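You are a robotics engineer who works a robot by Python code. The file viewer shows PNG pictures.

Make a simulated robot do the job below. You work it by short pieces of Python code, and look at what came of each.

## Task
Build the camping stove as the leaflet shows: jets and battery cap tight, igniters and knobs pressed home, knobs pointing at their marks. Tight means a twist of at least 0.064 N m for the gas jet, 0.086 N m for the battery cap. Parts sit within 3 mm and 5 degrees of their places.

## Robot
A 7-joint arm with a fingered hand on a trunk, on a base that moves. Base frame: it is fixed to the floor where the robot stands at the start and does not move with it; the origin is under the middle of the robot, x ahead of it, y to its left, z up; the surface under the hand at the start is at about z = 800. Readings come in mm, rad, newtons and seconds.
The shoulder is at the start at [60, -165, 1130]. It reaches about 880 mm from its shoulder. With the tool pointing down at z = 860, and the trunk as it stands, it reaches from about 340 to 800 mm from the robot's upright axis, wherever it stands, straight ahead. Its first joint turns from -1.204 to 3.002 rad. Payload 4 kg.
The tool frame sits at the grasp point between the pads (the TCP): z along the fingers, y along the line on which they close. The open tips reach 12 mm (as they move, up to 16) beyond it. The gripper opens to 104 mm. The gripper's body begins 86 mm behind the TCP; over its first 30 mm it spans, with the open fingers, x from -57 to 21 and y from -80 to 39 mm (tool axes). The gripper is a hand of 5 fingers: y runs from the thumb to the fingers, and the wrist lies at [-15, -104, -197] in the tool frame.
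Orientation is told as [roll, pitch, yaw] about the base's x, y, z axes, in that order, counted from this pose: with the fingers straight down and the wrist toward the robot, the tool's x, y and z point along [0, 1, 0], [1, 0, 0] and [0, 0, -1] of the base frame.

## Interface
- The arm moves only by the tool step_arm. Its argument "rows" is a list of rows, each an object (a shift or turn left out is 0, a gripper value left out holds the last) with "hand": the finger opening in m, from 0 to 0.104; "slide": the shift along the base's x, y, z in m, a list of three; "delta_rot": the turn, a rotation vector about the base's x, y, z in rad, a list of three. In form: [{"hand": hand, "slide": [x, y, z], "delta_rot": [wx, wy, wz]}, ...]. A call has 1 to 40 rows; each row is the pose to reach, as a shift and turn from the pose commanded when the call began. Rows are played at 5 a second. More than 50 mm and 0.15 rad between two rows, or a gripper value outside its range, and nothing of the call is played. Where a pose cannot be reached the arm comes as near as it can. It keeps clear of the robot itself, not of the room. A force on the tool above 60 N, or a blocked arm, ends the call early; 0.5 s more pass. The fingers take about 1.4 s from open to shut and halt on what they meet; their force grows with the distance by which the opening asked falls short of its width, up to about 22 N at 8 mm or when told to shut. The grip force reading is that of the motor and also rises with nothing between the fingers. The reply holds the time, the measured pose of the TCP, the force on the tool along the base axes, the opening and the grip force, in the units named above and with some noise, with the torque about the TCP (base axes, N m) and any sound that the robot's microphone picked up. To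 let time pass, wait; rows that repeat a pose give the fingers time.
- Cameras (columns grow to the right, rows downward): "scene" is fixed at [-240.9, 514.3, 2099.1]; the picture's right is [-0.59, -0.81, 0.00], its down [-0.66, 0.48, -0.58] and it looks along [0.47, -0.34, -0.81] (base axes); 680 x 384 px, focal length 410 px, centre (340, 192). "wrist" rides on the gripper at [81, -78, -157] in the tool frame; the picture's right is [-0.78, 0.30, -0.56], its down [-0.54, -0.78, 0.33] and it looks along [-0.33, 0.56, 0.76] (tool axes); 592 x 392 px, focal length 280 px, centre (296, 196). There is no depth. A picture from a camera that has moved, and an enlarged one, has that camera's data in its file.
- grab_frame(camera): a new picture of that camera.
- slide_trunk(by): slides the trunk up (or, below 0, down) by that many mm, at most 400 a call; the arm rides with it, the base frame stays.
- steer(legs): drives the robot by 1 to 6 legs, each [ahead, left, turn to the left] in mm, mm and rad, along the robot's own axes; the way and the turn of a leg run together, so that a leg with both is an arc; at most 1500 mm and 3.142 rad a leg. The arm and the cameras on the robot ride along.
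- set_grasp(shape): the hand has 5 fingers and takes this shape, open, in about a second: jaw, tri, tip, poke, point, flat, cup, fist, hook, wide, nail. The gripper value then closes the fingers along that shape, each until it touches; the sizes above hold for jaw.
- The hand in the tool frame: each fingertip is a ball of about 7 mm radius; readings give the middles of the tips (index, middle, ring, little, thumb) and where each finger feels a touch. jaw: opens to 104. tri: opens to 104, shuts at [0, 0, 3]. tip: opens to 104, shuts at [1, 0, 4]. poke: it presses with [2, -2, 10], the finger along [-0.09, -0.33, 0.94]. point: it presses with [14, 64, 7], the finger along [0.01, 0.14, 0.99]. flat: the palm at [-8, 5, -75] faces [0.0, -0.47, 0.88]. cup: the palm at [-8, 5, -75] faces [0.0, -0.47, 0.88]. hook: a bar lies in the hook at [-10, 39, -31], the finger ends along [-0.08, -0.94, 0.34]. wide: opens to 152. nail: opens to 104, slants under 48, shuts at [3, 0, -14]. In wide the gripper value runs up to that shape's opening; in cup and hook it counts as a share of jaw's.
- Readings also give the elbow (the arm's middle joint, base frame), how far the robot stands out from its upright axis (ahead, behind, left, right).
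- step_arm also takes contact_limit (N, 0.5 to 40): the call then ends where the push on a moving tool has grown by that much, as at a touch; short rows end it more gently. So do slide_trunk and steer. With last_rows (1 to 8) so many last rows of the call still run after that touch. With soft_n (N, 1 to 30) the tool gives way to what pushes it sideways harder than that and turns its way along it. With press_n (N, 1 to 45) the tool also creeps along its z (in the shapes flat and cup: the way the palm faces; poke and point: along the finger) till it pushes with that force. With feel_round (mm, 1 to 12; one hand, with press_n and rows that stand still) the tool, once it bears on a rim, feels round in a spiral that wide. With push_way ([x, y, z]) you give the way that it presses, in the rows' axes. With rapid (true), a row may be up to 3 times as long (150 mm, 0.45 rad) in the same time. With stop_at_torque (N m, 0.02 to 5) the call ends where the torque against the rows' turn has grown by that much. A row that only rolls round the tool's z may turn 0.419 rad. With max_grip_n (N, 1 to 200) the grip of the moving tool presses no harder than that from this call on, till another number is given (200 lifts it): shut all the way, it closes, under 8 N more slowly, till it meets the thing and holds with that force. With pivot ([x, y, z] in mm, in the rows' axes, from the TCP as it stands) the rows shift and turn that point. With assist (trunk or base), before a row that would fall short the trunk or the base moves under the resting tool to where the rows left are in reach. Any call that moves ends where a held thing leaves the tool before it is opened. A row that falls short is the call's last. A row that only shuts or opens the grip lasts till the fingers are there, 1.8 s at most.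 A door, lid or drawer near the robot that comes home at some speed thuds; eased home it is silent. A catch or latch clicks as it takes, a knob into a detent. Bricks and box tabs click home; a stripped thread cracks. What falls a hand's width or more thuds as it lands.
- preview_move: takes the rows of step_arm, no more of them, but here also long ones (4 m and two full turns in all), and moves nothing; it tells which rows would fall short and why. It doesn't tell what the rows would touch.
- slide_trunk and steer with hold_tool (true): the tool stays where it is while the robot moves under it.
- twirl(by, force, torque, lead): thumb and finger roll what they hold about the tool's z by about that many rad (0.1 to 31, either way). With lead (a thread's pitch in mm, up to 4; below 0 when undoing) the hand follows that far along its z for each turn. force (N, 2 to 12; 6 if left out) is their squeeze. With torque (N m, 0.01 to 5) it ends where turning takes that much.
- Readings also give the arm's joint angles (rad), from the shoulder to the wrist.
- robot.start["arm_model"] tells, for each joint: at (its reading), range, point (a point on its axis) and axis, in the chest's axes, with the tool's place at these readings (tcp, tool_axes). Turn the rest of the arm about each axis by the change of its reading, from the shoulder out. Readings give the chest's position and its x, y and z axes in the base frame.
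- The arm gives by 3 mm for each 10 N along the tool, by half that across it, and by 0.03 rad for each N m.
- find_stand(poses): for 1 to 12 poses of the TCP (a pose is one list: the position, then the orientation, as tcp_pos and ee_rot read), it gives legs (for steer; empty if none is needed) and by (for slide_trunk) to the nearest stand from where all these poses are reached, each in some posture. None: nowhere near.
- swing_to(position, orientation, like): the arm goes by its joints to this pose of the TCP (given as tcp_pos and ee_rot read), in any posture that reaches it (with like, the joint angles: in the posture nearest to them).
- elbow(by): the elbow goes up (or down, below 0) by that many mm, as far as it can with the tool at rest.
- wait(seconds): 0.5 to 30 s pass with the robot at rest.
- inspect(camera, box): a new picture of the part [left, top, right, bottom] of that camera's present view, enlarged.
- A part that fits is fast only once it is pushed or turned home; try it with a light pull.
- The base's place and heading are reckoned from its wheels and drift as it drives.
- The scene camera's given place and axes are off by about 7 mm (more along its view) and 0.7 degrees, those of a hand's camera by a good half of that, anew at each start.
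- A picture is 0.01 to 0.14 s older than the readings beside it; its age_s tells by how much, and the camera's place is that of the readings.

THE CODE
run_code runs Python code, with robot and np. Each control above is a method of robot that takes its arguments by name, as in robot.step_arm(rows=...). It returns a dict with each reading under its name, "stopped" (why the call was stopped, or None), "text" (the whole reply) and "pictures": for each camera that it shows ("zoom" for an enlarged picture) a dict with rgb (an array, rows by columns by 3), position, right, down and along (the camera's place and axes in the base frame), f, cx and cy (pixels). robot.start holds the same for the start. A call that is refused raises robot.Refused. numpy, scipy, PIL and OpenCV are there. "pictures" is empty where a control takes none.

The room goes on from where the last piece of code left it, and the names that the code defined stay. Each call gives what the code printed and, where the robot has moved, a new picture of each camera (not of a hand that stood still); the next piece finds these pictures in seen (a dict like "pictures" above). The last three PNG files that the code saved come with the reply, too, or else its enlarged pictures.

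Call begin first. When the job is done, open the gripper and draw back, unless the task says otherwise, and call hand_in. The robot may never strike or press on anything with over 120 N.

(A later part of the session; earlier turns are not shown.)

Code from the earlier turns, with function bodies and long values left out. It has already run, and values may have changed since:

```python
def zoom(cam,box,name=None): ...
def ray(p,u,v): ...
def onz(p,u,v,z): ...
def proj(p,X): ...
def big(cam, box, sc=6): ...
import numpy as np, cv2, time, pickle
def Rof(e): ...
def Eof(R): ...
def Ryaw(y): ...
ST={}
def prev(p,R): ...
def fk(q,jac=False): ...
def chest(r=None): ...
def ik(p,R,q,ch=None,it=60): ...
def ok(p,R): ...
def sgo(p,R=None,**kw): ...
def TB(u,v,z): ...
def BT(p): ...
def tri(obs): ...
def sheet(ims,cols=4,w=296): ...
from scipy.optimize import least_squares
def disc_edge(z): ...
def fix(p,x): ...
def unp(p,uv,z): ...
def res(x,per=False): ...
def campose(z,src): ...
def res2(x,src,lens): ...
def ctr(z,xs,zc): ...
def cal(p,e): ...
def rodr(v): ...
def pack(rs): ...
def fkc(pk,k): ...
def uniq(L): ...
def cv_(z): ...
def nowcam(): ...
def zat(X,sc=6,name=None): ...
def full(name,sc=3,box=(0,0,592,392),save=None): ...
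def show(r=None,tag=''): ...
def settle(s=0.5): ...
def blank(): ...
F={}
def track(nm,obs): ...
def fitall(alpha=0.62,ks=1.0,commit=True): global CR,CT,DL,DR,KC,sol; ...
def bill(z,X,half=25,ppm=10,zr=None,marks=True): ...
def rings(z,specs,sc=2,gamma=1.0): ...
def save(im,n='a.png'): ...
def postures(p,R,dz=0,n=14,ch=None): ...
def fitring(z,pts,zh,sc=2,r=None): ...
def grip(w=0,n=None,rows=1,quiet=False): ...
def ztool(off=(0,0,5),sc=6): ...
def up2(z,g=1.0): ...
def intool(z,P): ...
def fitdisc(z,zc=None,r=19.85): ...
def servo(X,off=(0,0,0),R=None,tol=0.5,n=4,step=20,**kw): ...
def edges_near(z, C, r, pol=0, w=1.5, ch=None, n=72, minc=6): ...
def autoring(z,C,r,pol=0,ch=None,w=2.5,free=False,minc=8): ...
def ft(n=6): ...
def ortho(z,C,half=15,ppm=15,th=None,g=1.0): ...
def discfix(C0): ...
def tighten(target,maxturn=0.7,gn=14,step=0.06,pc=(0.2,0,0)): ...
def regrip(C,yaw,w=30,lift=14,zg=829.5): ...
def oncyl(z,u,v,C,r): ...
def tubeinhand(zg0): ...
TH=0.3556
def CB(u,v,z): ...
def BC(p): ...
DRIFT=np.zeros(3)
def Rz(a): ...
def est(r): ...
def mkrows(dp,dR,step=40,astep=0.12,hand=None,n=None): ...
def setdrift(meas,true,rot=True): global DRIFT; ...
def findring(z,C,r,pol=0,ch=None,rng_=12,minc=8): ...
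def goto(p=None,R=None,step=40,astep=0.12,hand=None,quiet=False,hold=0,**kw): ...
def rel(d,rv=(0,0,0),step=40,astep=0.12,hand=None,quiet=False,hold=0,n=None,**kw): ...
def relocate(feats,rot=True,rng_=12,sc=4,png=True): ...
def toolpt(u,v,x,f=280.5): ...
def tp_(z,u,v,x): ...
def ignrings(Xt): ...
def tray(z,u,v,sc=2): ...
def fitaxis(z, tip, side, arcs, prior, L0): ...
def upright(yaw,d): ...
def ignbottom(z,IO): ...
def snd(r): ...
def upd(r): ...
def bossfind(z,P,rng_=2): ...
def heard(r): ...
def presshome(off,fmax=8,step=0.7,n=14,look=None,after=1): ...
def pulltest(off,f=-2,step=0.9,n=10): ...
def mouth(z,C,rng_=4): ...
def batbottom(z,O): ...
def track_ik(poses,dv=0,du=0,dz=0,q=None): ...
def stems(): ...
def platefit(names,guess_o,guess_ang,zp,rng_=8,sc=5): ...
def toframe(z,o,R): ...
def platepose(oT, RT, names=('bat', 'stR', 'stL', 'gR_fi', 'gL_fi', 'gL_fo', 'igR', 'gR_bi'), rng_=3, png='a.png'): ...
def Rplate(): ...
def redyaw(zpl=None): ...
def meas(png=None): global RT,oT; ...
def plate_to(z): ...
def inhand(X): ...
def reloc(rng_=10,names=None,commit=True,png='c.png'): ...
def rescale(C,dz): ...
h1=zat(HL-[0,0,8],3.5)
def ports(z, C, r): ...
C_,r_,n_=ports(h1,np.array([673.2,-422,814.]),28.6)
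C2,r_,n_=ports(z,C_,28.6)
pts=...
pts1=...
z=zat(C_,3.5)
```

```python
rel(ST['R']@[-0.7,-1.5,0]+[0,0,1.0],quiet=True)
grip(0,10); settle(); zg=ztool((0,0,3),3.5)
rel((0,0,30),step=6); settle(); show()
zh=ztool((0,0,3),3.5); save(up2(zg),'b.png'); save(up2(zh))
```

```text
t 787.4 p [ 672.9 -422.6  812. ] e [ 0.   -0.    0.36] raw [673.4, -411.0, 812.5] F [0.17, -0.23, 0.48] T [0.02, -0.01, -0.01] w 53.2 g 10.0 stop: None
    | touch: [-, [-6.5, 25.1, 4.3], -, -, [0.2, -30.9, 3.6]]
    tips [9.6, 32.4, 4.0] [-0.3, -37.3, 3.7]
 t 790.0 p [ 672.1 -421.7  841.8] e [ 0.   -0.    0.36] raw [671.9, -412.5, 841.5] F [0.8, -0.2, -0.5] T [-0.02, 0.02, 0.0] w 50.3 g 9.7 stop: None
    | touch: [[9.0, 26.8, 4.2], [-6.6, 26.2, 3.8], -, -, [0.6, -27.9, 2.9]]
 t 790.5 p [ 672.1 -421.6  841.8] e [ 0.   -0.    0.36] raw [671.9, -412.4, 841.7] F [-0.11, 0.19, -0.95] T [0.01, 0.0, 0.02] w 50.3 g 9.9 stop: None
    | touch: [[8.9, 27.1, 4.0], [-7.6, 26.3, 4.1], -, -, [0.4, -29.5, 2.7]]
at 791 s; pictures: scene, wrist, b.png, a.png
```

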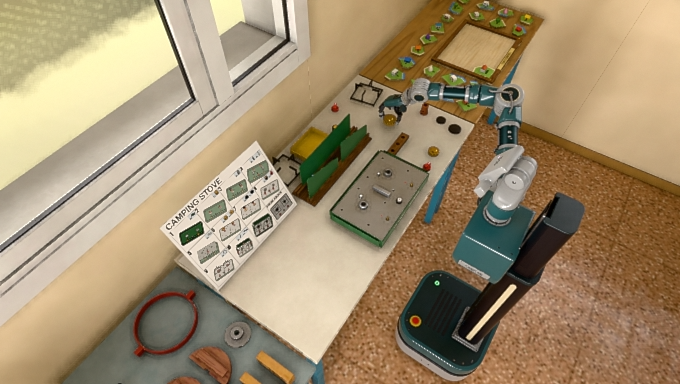

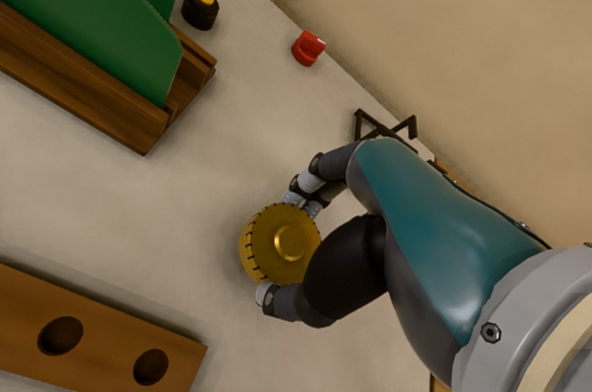

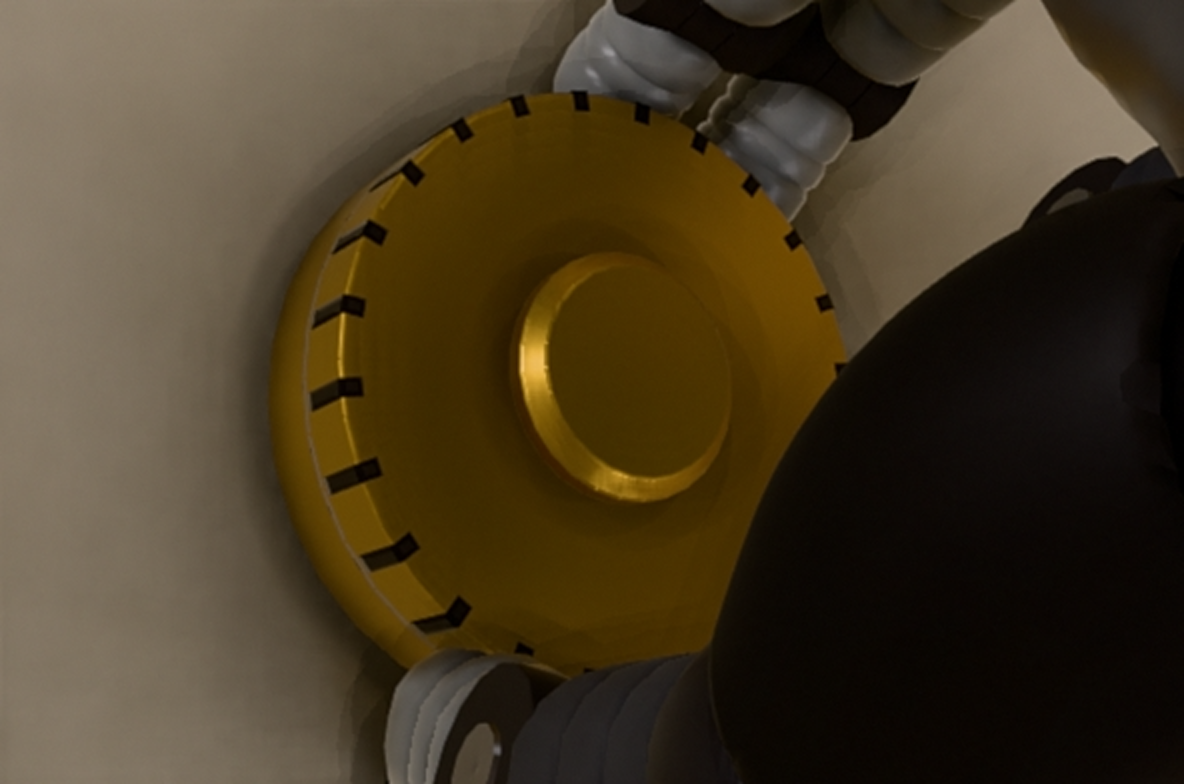

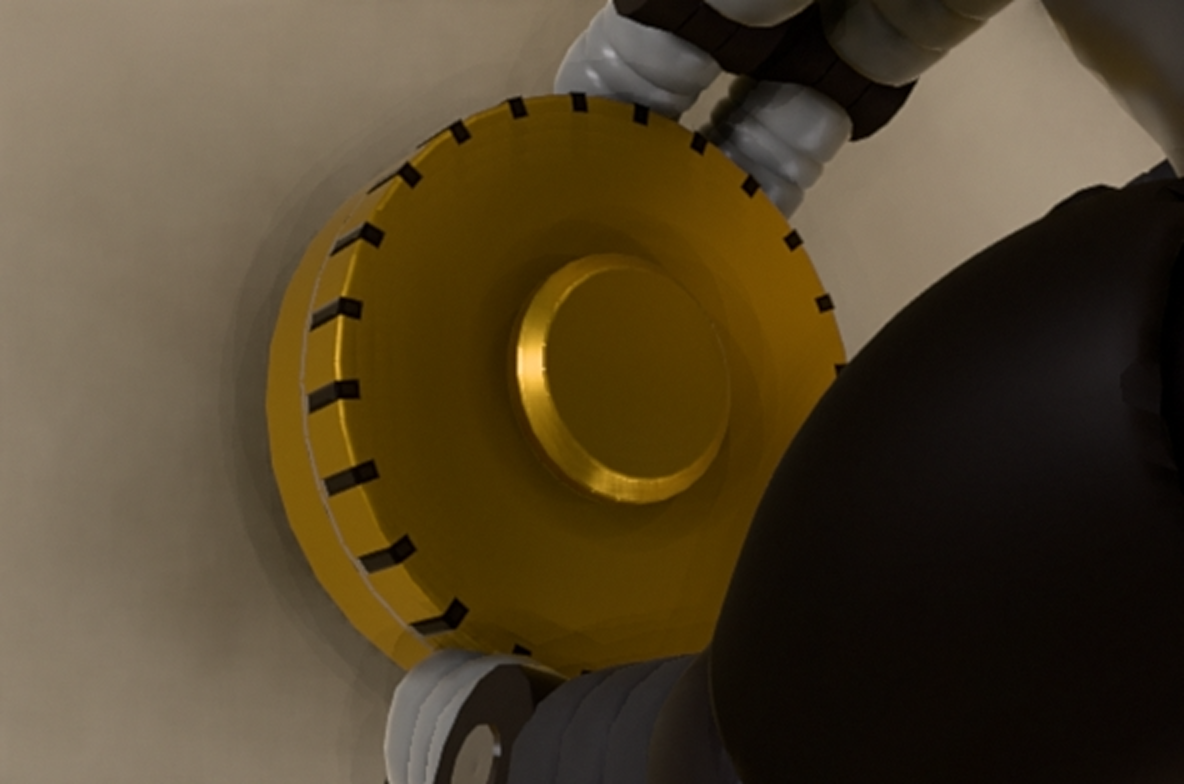

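```python
def tfit(z,pts,tz,r=None):
    q=toframe(z,z['tp'],z['tR']); return fitring(q,pts,tz,r=r)
bot=[(267,400),(275,480),(305,560),(350,630),(400,668),(280,305),(310,243)]
pp=[(579,102),(641,114),(699,143),(750,186),(793,240),(824,303),(517,107),(460,131),(412,175),(375,235),(353,307),(351,389),(370,470),(405,547),(457,608)]
print(tfit(zh,bot,12.7),tfit(zh,bot,12.7,29))
for tz in (-1.3,-2.3,-3.3): print(tz,tfit(zh,pp,tz))
boss=[(545,350),(565,285),(620,265),(690,295),(728,370),(710,450),(645,478),(575,440)]
for tz in (-5,-6,-7): print(tz,tfit(zh,boss,tz))
```

```text
(array([ 0.99, -0.78, 29.22]), np.float64(0.14)) (array([ 1.2 , -0.93]), np.float64(0.15))
-1.3 (array([ 0.29,  0.51, 28.36]), np.float64(0.07))
-2.3 (array([ 0.78,  0.  , 28.18]), np.float64(0.07))
-3.3 (array([ 1.27, -0.5 , 28.  ]), np.float64(0.06))
-5 (array([ 0.31,  0.62, 10.46]), np.float64(0.2))
-6 (array([ 0.81,  0.1 , 10.4 ]), np.float64(0.2))
-7 (array([ 1.31, -0.42, 10.33]), np.float64(0.2))
at 791 s; pictures: none, as the robot has not moved
```

```python
import inspect
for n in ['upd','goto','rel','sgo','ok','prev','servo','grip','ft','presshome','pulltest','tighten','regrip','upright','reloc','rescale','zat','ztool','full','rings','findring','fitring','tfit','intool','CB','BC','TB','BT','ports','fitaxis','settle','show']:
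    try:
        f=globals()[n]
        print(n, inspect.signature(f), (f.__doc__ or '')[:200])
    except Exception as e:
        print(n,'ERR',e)
show()
print(BT(ST['p']), BC(ST['p']))
```

```text
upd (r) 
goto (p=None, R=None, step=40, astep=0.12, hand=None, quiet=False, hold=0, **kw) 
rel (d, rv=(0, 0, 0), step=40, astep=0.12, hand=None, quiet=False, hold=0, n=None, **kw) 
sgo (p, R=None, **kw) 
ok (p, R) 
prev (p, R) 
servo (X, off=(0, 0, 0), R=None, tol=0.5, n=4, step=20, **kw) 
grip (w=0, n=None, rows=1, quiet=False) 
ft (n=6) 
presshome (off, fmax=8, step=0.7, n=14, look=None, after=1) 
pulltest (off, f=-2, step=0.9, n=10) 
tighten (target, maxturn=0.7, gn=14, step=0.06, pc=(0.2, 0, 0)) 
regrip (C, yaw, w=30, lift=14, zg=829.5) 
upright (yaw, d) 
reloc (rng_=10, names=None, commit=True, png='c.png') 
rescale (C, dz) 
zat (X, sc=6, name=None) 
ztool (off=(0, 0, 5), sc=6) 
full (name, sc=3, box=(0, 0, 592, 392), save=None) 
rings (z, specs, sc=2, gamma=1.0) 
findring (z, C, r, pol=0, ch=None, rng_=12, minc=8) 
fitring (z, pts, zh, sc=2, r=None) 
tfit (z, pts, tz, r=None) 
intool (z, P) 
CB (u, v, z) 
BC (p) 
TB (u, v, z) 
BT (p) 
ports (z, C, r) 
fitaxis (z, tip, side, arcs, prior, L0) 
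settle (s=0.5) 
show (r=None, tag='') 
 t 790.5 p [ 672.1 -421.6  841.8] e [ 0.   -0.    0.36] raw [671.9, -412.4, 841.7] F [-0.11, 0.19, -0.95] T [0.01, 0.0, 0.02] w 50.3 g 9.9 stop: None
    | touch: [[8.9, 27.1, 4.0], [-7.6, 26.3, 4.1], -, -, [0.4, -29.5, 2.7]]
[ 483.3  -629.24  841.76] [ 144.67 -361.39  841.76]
at 791 s; pictures: none, as the robot has not moved
```

```python
import dis
rel([0,0,100],step=20)
print(BT(ST['p']))
```

```text
t 791.9 p [ 671.5 -422.6  941. ] e [ 0.   -0.    0.36] raw [672.5, -412.6, 941.6] F [0.6, -0.2, -0.7] T [0.0, -0.02, 0.0] w 50.3 g 10.2 stop: None
    | touch: [[8.7, 26.7, 3.6], [-7.0, 26.1, 4.3], -, -, [0.8, -28.9, 3.2]]
[ 482.4  -629.91  940.96]
at 792 s; pictures: scene, wrist
```

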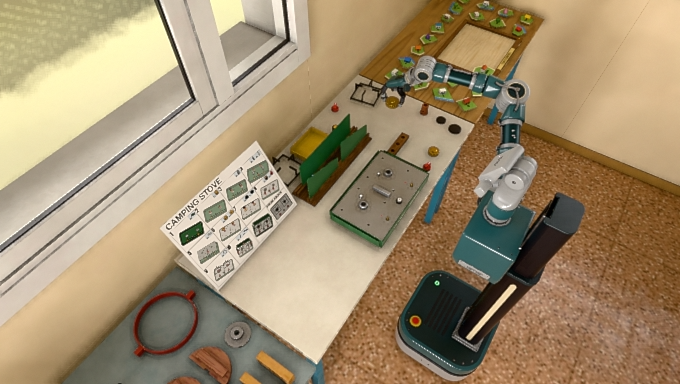

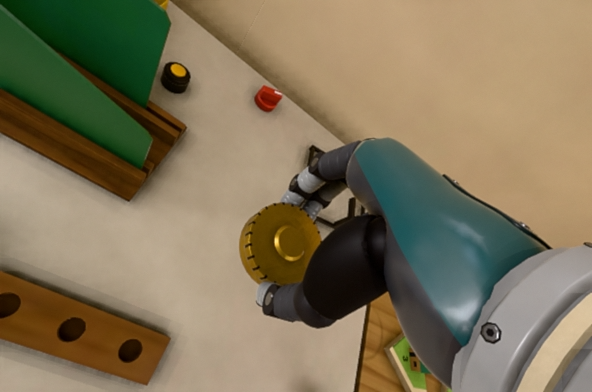

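```python
print(ok(CB(0,90,900),Ryaw(TH+0.4)), ok(CB(0,90,880),Ryaw(TH+0.4)))
sgo(TB(380,-480,945),Ryaw(TH+0.2))
print(ST['r']['text'])
```

```text
PREVIEW: would fall short: row 11 (row 11: joint 1, 2 at its end (1 is at the shoulder); short by 41.0 mm and 0.035 rad; another posture of the arm reaches the last pose; with assist the robot looks for a place from which the rows are in reach)
PREVIEW: would fall short: row 11 (row 11: joint 1, 2 at its end (1 is at the shoulder); short by 42.0 mm and 0.035 rad; another posture of the arm reaches the last pose; with assist the robot looks for a place from which the rows are in reach)
False False
 t 793.4 p [ 523.7 -318.1  946.5] e [-0.   -0.    0.56] raw [522.8, -308.8, 946.2] F [0.2, -0.3, -0.3] T [0.04, 0.02, 0.03] w 50.0 g 9.7 stop: None
    | touch: [[8.4, 26.6, 4.0], [-7.4, 25.7, 4.3], -, -, [1.2, -28.4, 3.6]]
time: 793.4
tcp_pos: [522.8, -308.8, 946.2]
ee_rot: [-0.003, -0.007, 0.56]
ft_force: [0.2, -0.3, -0.3]
torque: [0.04, 0.02, 0.03]
width: 50.0
gripper_force: 9.7
shape: tri
fingertips: [[9.1, 31.4, 4.3], [-7.5, 31.2, 3.4], [-25.7, -4.5, -65.2], [-36.7, -5.8, -71.0], [1.3, -35.0, 3.1]]
touch: [[8.4, 26.6, 4.0], [-7.4, 25.7, 4.3], -, -, [1.2, -28.4, 3.6]]
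joint angles: [-0.508, 2.047, 0.775, 1.991, 1.676, -1.03, 0.606]
elbow: [269.3, -650.1, 1132.1]
joints allow a turn about the tool's z of: [2.094, -2.618]
trunk travel left (down, up): [-486.0, 424.0]
robot x, y, heading: [-34.1, -268.0, 0.351]
stands out: [577.0, 240.0, 240.0, 543.0]
chest position: [-31.6, -270.4, 990.7]
chest axes: [[0.9381, 0.3463, -0.0018], [-0.3463, 0.9381, 0.0032], [0.0028, -0.0023, 1.0]]
at 793 s; pictures: scene, wrist
```

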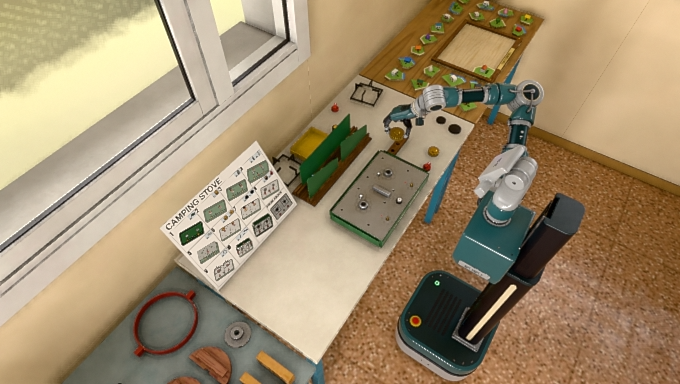

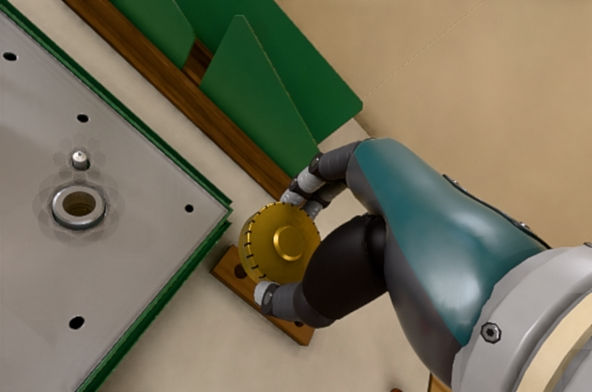

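```python
r=upd(robot.steer(legs=[[0,170,0]])); show(r)
sgo(CB(0,40,925),Ryaw(TH+0.3))
settle()
dz=reloc(12); print(DRIFT, BC(ST['p']))
```

```text
t 795.3 p [ 462.4 -156.5  947.4] e [-0.   -0.    0.56] raw [463.5, -150.0, 946.8] F [-0.2, -0.5, -1.6] T [0.0, 0.0, -0.04] w 49.6 g 10.5 stop: None
    | touch: [[8.0, 26.5, 4.5], [-8.3, 25.5, 4.2], -, -, [0.6, -29.4, 3.0]]
 t 796.5 p [396.9 -96.3 924.6] e [0.   0.   0.66] raw [397.4, -89.4, 924.3] F [0.0, -0.2, -1.3] T [0.01, -0.02, -0.01] w 49.7 g 10.4 stop: None
    | touch: [[7.7, 27.8, 4.5], [-7.6, 25.8, 4.1], -, -, [-0.2, -29.4, 3.8]]
['gL_fo', 'gL_fi', 'gL_bo', 'gR_fi', 'gR_bo'] dz -0.21
drift [ 2.79 -8.59 -6.2 ] res [ 0.03 -0.01  0.    0.07 -0.08 -0.04  0.01  0.07  0.04 -0.08]
[ 2.79 -8.59 -0.01] [  2.26  38.21 924.5 ]
at 797 s; pictures: scene, wrist, c.png
```

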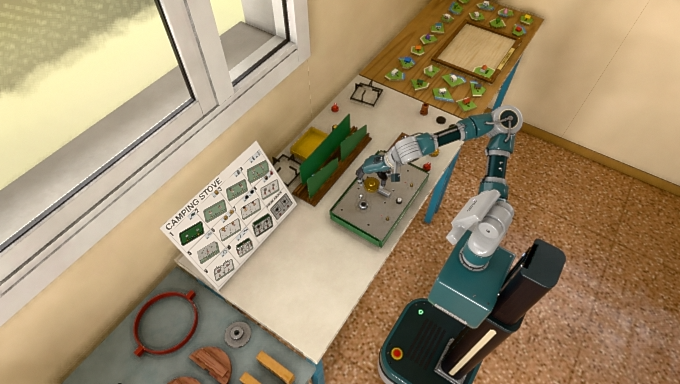

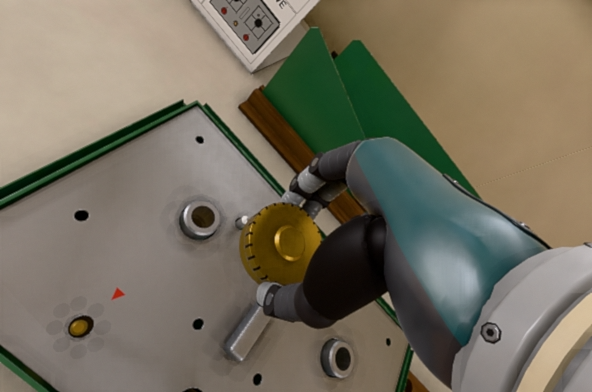

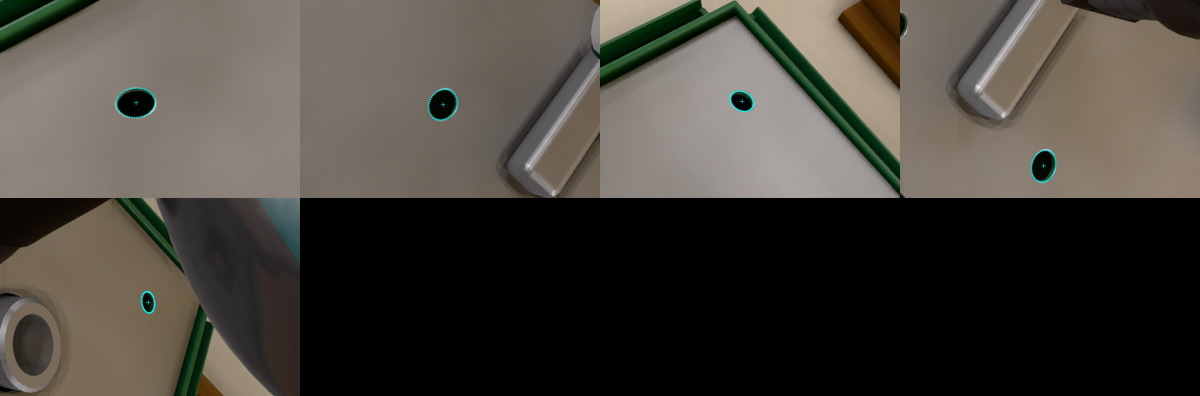

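```python
Rh=Ryaw(TH+0.35)
sgo(CB(0,65,900),Rh,quiet=True); settle()
dz=reloc(6,png=None)
z=zat(CB(0,90,862.3),5)
a=findring(z,CB(-0.3,90,862.3-dz),9.7,1,rng_=4); print('tube',BC(a[0]),a[1:])
im1=rings(z,[(a[0],a[1]),(a[0],15)],1)
z=ztool((0,0,0),4)
C=ST['p']+ST['R']@np.array([1,-0.4,-2.8])
pp=ports(z,C,28.1); print('ports',ST['R'].T@(pp[0]-ST['p']),pp[1:])
im2=rings(z,[(pp[0],pp[1]),(pp[0]+[0,0,3.5],12),(pp[0]-[0,0,15.5],29,(255,0,255))],1)
save(sheet([im1,im2],2,600),'a.png')
```

```text
['gL_fo', 'gL_fi', 'gL_bo'] dz 0.08
drift [ 1.85 -8.67 -2.91] res [ 0.01 -0.09 -0.05  0.04  0.04  0.05]
tube [ -0.57  90.56 862.22] (np.float64(9.66), 40)
ports [ 1.26  0.17 -2.8 ] (np.float64(27.91), 8)
at 799 s; pictures: scene, wrist, a.png
```

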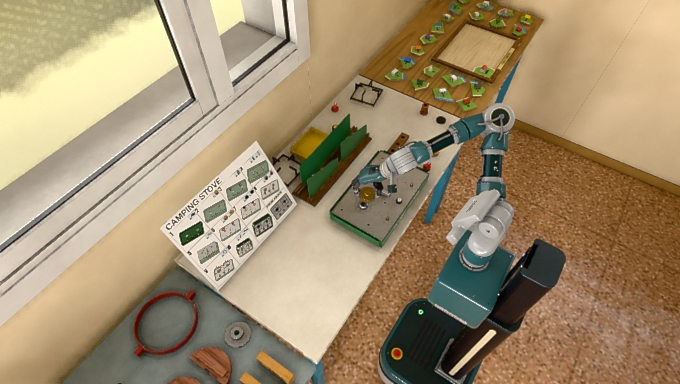

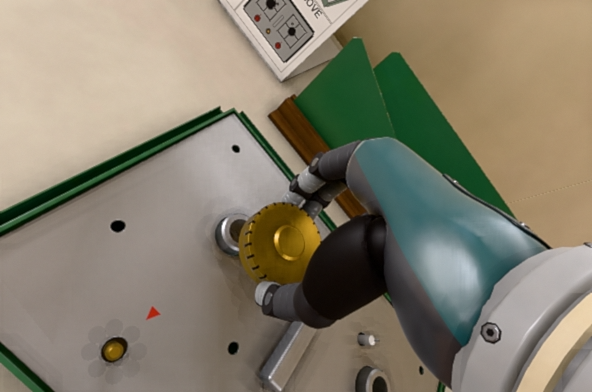

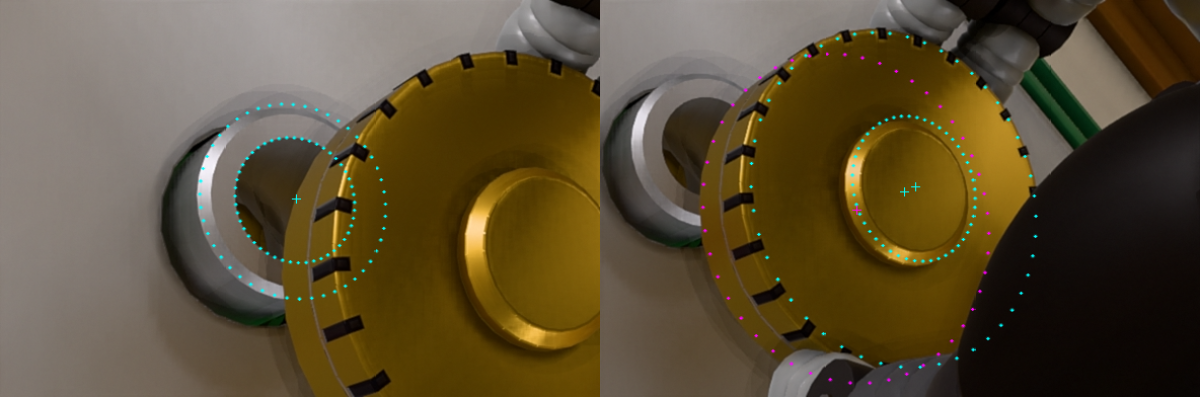

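```python
offH=np.array([1.2,0.0,12.7])
servo(CB(-0.5,90.3,868),offH,Rh,tol=0.4)
f0=ft(2); print(f0)
z0=ztool((0,0,5),3)
r=rel((0,0,-20),step=2,contact_limit=2.5); r=settle(); print(BC(ST['p']+ST['R']@offH), r['mean force'])
z1=ztool((0,0,5),3)
save(sheet([z0['rgb'],z1['rgb']],2,600),'a.png')
```

```text
servo 1 err [-0.04  0.34 -0.54] rot [ 0.38  6.59 -1.36] mrad
(array([-0.14, -0.08, -0.66]), array([ 0.01,  0.01, -0.01]), np.float64(0.005))
 t 803.7 p [379.8 -50.1 865.6] e [-0.  -0.   0.7] raw [378.5, -42.3, 866.3] F [0.0, 0.0, -0.3] T [-0.05, 0.01, -0.01] w 49.6 g 9.7 stop: stopped in row 10: the force on the tool changed by as much as was asked; the commanded pose now lies on the row's line, as far along as the tool got
    | touch: [[7.7, 27.0, 3.4], [-6.8, 25.1, 3.6], -, -, [1.2, -28.5, 2.7]]
    | stopped in row 10: the force on the tool changed by as much as was asked; the commanded pose now lies on the row's line, as far along as the tool got
[ -0.4   89.74 852.9 ] [0.12, 0.08, -0.21]
at 804 s; pictures: scene, wrist, a.png
```

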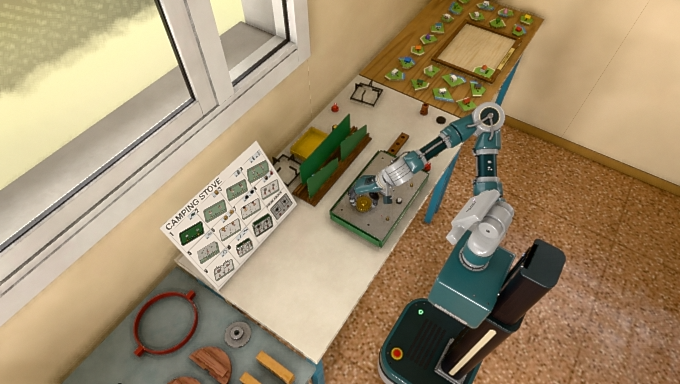

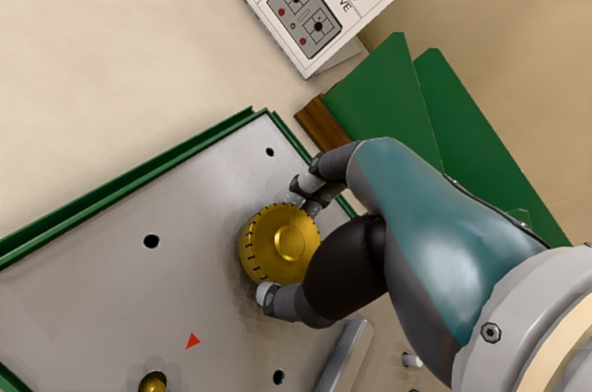

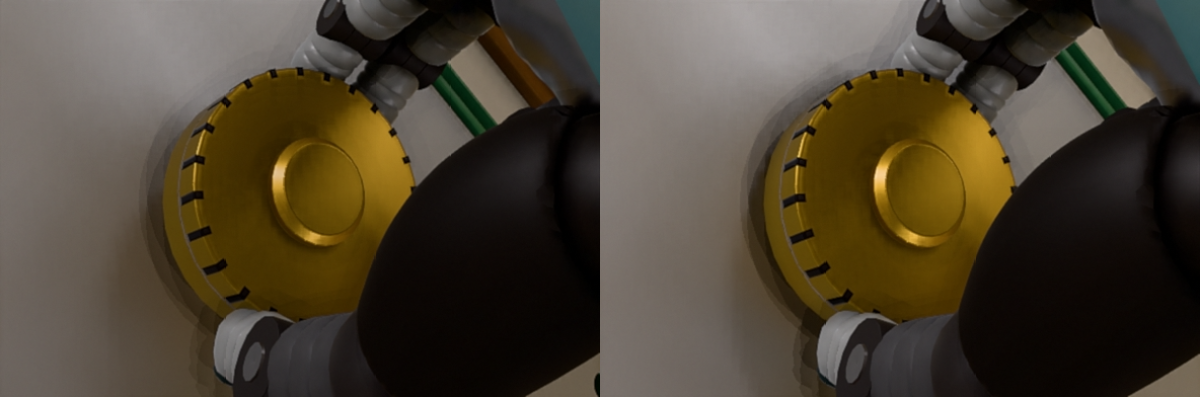

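```python
presshome(offH,fmax=3.5,step=0.6,n=5)
```

```text
[ -1.19  89.7  853.46] 865.9 [ 0.28 -0.2   1.72] 9.8 49.1 []
[ -0.85  89.33 852.62] 865.5 [-0.45 -0.31  2.79] 9.8 49.1 []
[ -0.33  90.36 852.97] 866.2 [ 0.05 -0.79  3.4 ] 10.3 49.2 []
[ -0.5   89.68 852.6 ] 866.1 [0.31 0.18 3.48] 9.6 49.0 []
[ -0.67  89.68 852.95] 865.7 [-0.81 -0.71  4.98] 10.1 49.0 []
at 809 s; pictures: scene, wrist
```

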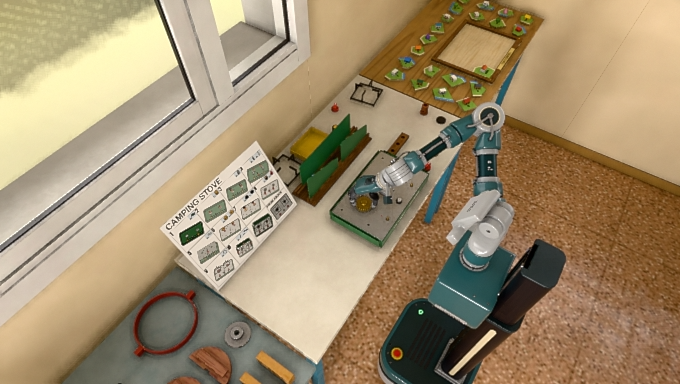

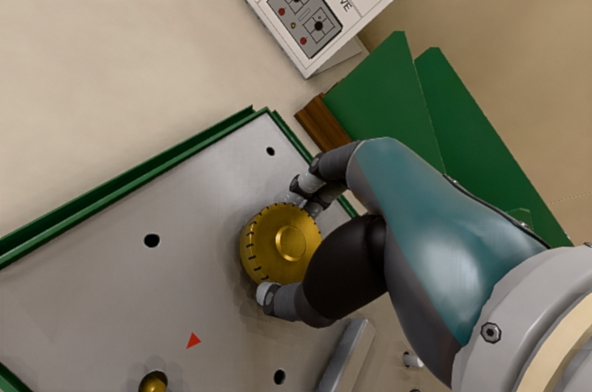

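```python
rel((0,0,2.5),quiet=True); grip(68); rel((0,0,45),step=15,quiet=True)
sgo(CB(0,45,915),Rh,quiet=True); settle()
dz=reloc(6,png=None)
z=zat(CB(0,90,866),4)
pp=ports(z,CB(-0.3,90,868.4),28.1); print(BC(pp[0]),pp[1:])
save(rings(z,[(CB(-0.3,90,868.4),28.1),(CB(-0.3,90,872),10.3),(CB(-0.3,90,853),29,(255,0,255))],2),'a.png')
```

```text
t 810.9 p [379.2 -51.1 864.8] e [-0.   -0.    0.71] raw [378.1, -42.7, 865.1] F [0.28, 0.15, 0.5] T [0.04, 0.03, 0.02] w 67.4 g 0.0 stop: None
    tips [8.9, 41.1, 4.5] [0.5, -42.5, 2.5]
['gL_fo', 'gL_fi', 'gL_bo', 'gR_bo'] dz 0.29
drift [ 2.22 -8.12 -3.76] res [ 0.   -0.02  0.02 -0.04  0.01  0.05 -0.03  0.01]
[ -1.16  89.04 868.4 ] (np.float64(28.23), 14)
at 813 s; pictures: scene, wrist, a.png
```

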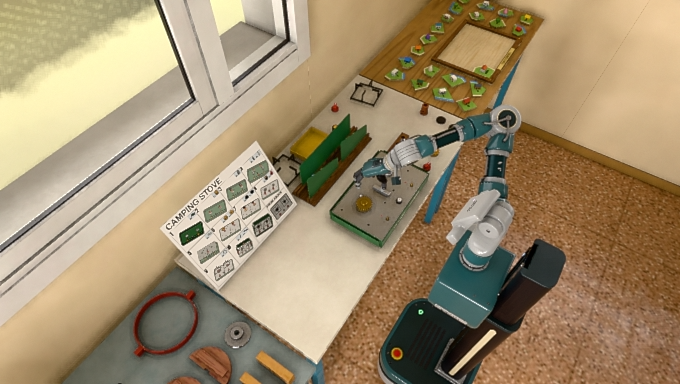

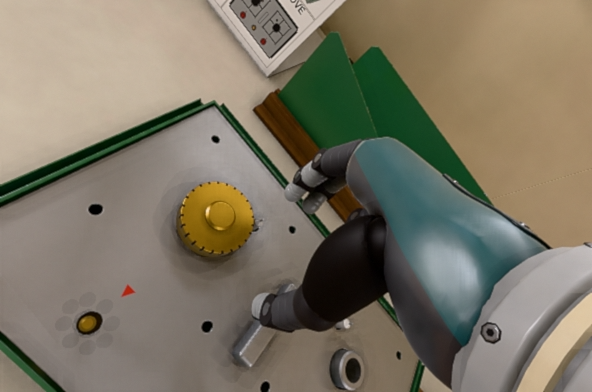

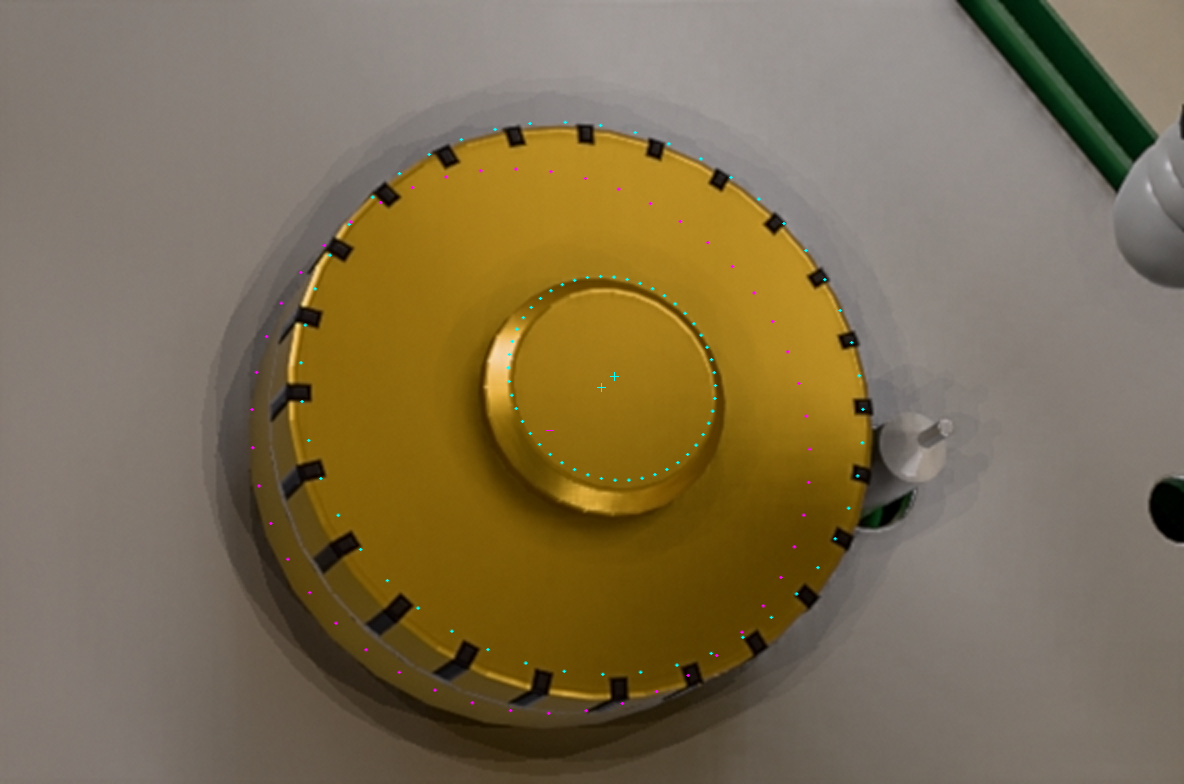

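```python
Rs=Ryaw(TH-0.3)
rel((0,0,25),quiet=True)
sgo(TB(300,-450,940),Ryaw(TH),quiet=True)
sgo(TB(256,-625,885),Rs); settle()
z=zat(np.r_[F['headS'][:2],815.5],4)
pp=ports(z,np.r_[F['headS'][:2],815.5],23.1); print(pp, BT(pp[0]))
save(rings(z,[(pp[0],pp[1]),(pp[0]+[0,0,3.5],10.3),(pp[0]-[0,0,15.5],24,(255,0,255))],2),'a.png')
```

```text
t 817.3 p [ 458.8 -496.6  887.4] e [-0.01  0.    0.06] raw [458.3, -489.3, 885.6] F [0.2, 0.0, 0.3] T [-0.01, -0.01, -0.01] w 67.5 g 0.0 stop: None
(array([ 444.35, -470.55,  815.5 ]), np.float64(22.31), 14) [ 252.73 -595.81  815.5 ]
at 818 s; pictures: scene, wrist, a.png
```

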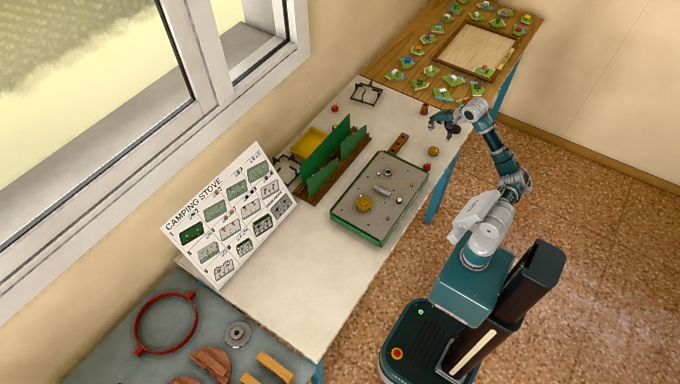

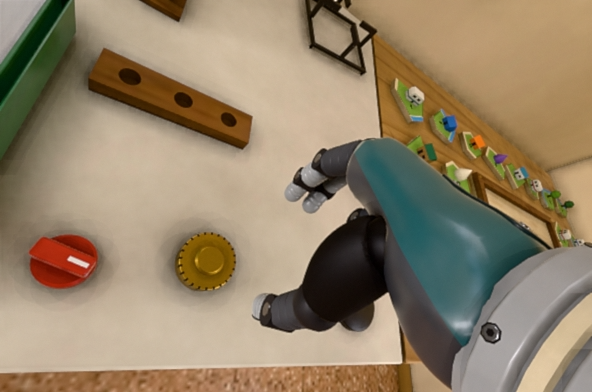

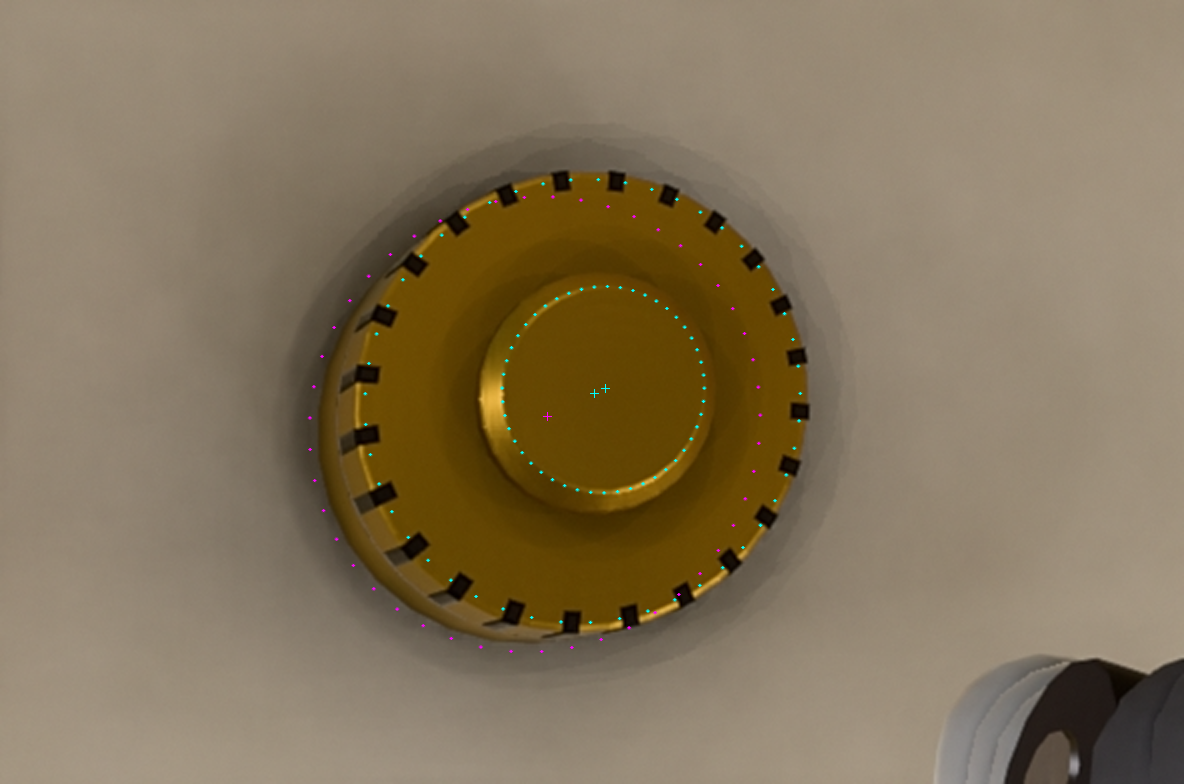

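```python
Cs=pp[0].copy()
goto((Cs[0],Cs[1],840),Rs,quiet=True,hand=0.064)
servo((Cs[0],Cs[1],832),(0.7,0,0),Rs)
z=ztool((0,0,16),4); pp=ports(z,np.r_[Cs[:2],815.5],22.3); print(pp)
Cs=pp[0].copy()
servo((Cs[0],Cs[1],818),(0.7,0,0),Rs,step=8)
r=rel((0,0,-9),step=1.5,contact_limit=2); print(ST['p'])
z=ztool((0,0,5),3); save(rings(z,[(Cs,22.3)],1),'a.png')
```

```text
servo 3 err [-0.11  0.08 -0.45] rot [-0.99  3.88 -2.73] mrad
(array([ 444.84, -470.29,  815.5 ]), np.float64(22.25), 5)
 t 826.2 p [ 450.3 -472.2  832.7] e [ 0.   -0.01  0.06] raw [449.4, -465.9, 830.1] F [0.9, -2.0, 7.6] T [0.01, -0.02, 0.01] w 0.2 g 10.1 stop: stopped in row 2: the force on the tool passed its limit at 63 N (the readings are from after the stop); the commanded pose is now the measured one
    | touch: [-, -, -, -, [1.5, -2.1, 5.6]]
    | stops so far: 1, the hardest at 63 N
    | stopped in row 2: the force on the tool passed its limit at 63 N (the readings are from after the stop); the commanded pose is now the measured one
servo 2 err [ -5.45   1.21 -14.65] rot [-0.82 12.65 -1.41] mrad
 t 827.2 p [ 450.  -473.4  832.4] e [-0.   -0.01  0.05] raw [449.7, -466.1, 831.5] F [0.2, -0.1, 2.0] T [0.02, -0.03, 0.02] w 0.2 g 9.5 stop: stopped in row 3: the force on the tool changed by as much as was asked; the commanded pose now lies on the row's line, as far along as the tool got
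    | stops so far: 1, the hardest at 63 N
    | stopped in row 3: the force on the tool changed by as much as was asked; the commanded pose now lies on the row's line, as far along as the tool got
[ 450.04 -473.44  832.4 ]
at 827 s; hardest force stop 63 N; pictures: scene, wrist, a.png
```

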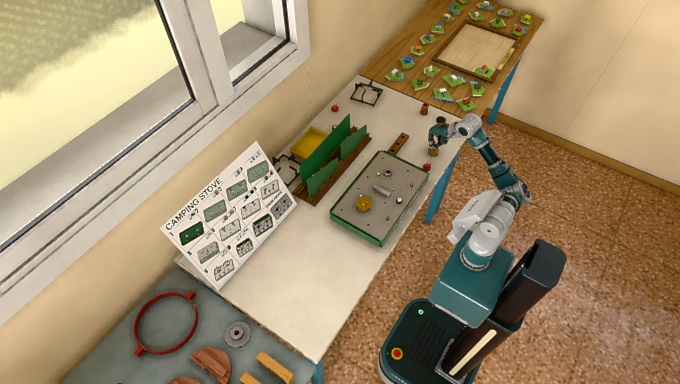

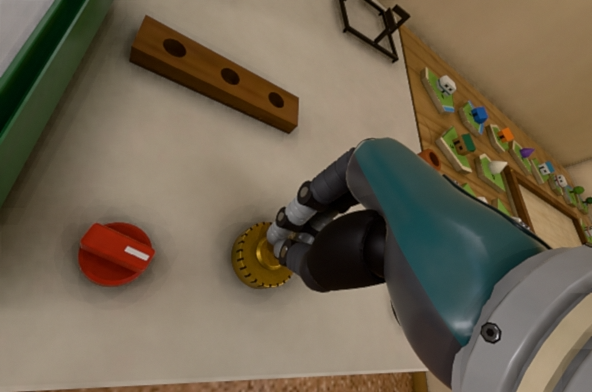

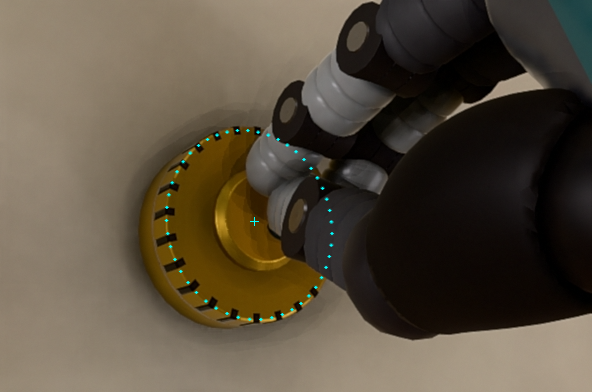

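```python
rel((0,0,15),quiet=True); grip(64)
servo((Cs[0]-3,Cs[1]-8,848),(0.7,0,0),Rs,n=2)
z=zat(np.r_[Cs[:2],815.5],4); pp=ports(z,np.r_[Cs[:2],815.5],22.3); print(pp)
save(rings(z,[(pp[0],pp[1]),(pp[0]+[0,0,3.5],10.3)],2),'a.png')
```

```text
 t 829.0 p [ 449.2 -472.9  846.4] e [ 0.   -0.01  0.06] raw [448.8, -464.8, 845.4] F [0.03, -0.48, -0.19] T [-0.04, -0.02, -0.01] w 64.1 g 0.0 stop: None
    | stops so far: 1, the hardest at 63 N
    tips [8.5, 38.6, 4.4] [-0.5, -40.4, 3.2]
servo 1 err [-0.18  0.15 -0.23] rot [-0.56 -3.71  0.01] mrad
(array([ 444.47, -470.03,  815.5 ]), np.float64(22.21), 14)
at 831 s; pictures: scene, wrist, a.png
```

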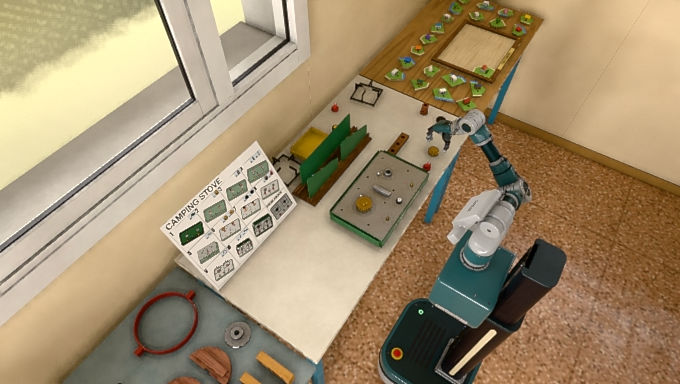

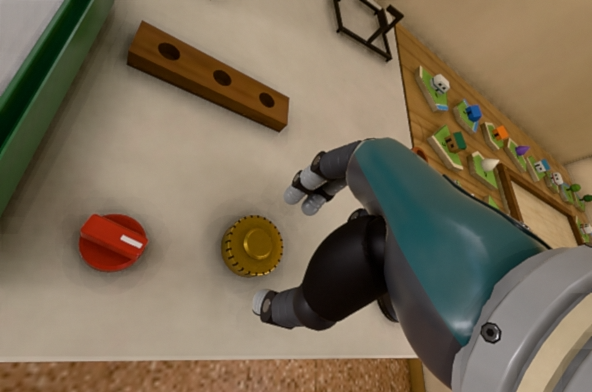

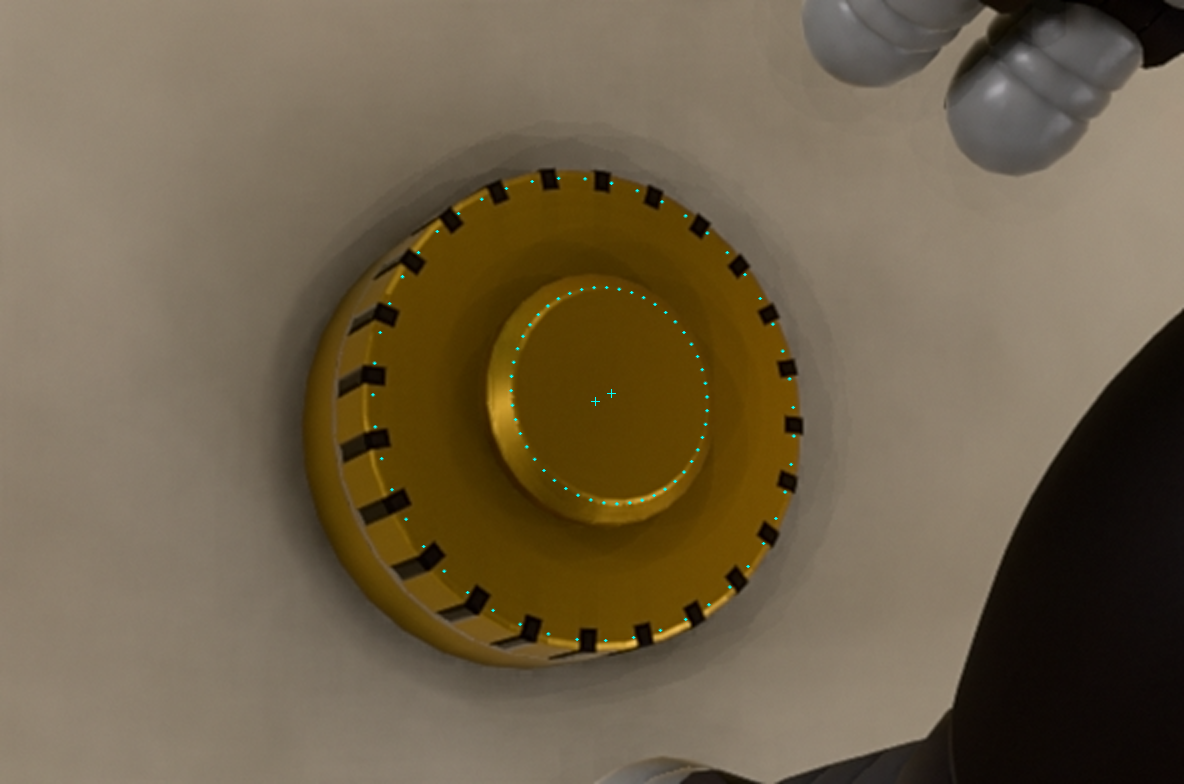

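```python
Cs=pp[0].copy()
servo((Cs[0],Cs[1],838),(0.7,0,0),Rs,n=3)
r=rel((0,0,-20),step=4,contact_limit=3,quiet=True); assert not r['stopped']
servo((Cs[0],Cs[1],818),(0.7,0,0),Rs,step=4,n=3,contact_limit=3)
r=rel((0,0,-9),step=1.5,contact_limit=2); print(ST['p'])
z=ztool((0,0,5),3); save(rings(z,[(Cs,22.3)],1),'a.png')
```

```text
servo 2 err [ 0.52  0.67 -0.2 ] rot [ 2.82 -0.59  1.47] mrad
servo 2 err [ 0.36  0.21 -0.49] rot [5.42 3.4  0.04] mrad
 t 840.2 p [ 443.7 -470.4  813.3] e [-0.   -0.    0.06] raw [443.0, -463.8, 811.3] F [0.2, -0.4, 0.2] T [0.03, -0.01, 0.03] w 63.0 g 0.1 stop: stopped in row 6: the force on the tool changed by as much as was asked; the commanded pose now lies on the row's line, as far along as the tool got
    | stops so far: 1, the hardest at 63 N
    | stopped in row 6: the force on the tool changed by as much as was asked; the commanded pose now lies on the row's line, as far along as the tool got
[ 443.65 -470.43  813.32]
at 840 s; pictures: scene, wrist, a.png
```

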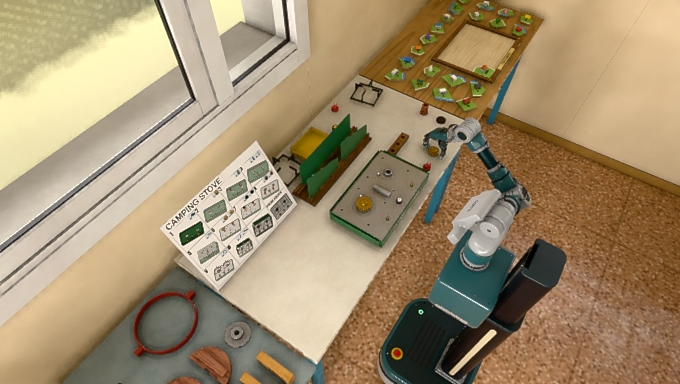

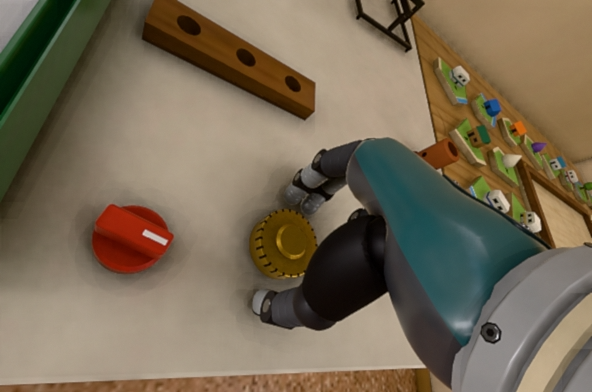

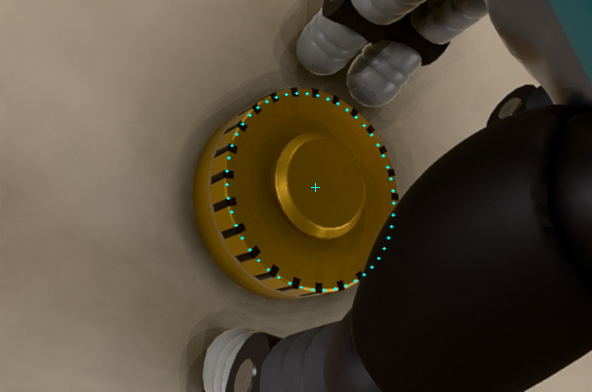

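```python
rel((0,0,0.8),quiet=True)
grip(50,6,quiet=True); grip(0,10); r=settle(); zb=ST['p'][2]-800.8
rel((0,0,30),step=8)
z=ztool((0,0,0),4)
C=ST['p']+ST['R']@np.array([1,-0.4,zb-15.5])
pp=ports(z,C,22.3); oh=ST['R'].T@(pp[0]-ST['p']); print('ports',oh,pp[1:],zb)
save(rings(z,[(pp[0],pp[1]),(pp[0]+[0,0,3.5],10.3),(pp[0]-[0,0,15.5],23,(255,0,255))],2),'a.png')
```

```text
t 842.9 p [ 444.5 -470.3  814. ] e [-0.01 -0.    0.06] raw [445.1, -463.0, 813.6] F [-0.06, 0.0, 0.16] T [0.01, 0.03, 0.0] w 40.3 g 9.7 stop: None
    | touch: [[6.7, 21.9, 4.1], [-7.1, 20.8, 3.5], -, -, [0.9, -23.6, 3.0]]
    | stops so far: 1, the hardest at 63 N
    tips [8.3, 26.2, 4.2] [0.7, -28.1, 3.7]
 t 844.6 p [ 444.5 -470.9  843.9] e [-0.   -0.    0.05] raw [444.3, -463.2, 842.9] F [-0.4, 0.4, -1.0] T [-0.02, -0.02, 0.0] w 38.4 g 9.8 stop: None
    | touch: [[6.5, 21.9, 4.0], [-7.2, 20.5, 4.1], -, -, [0.7, -22.9, 4.0]]
    | stops so far: 1, the hardest at 63 N
ports [ 0.11  0.16 -2.29] (np.float64(21.96), 7) 13.203084507840117
at 845 s; pictures: scene, wrist, a.png
```

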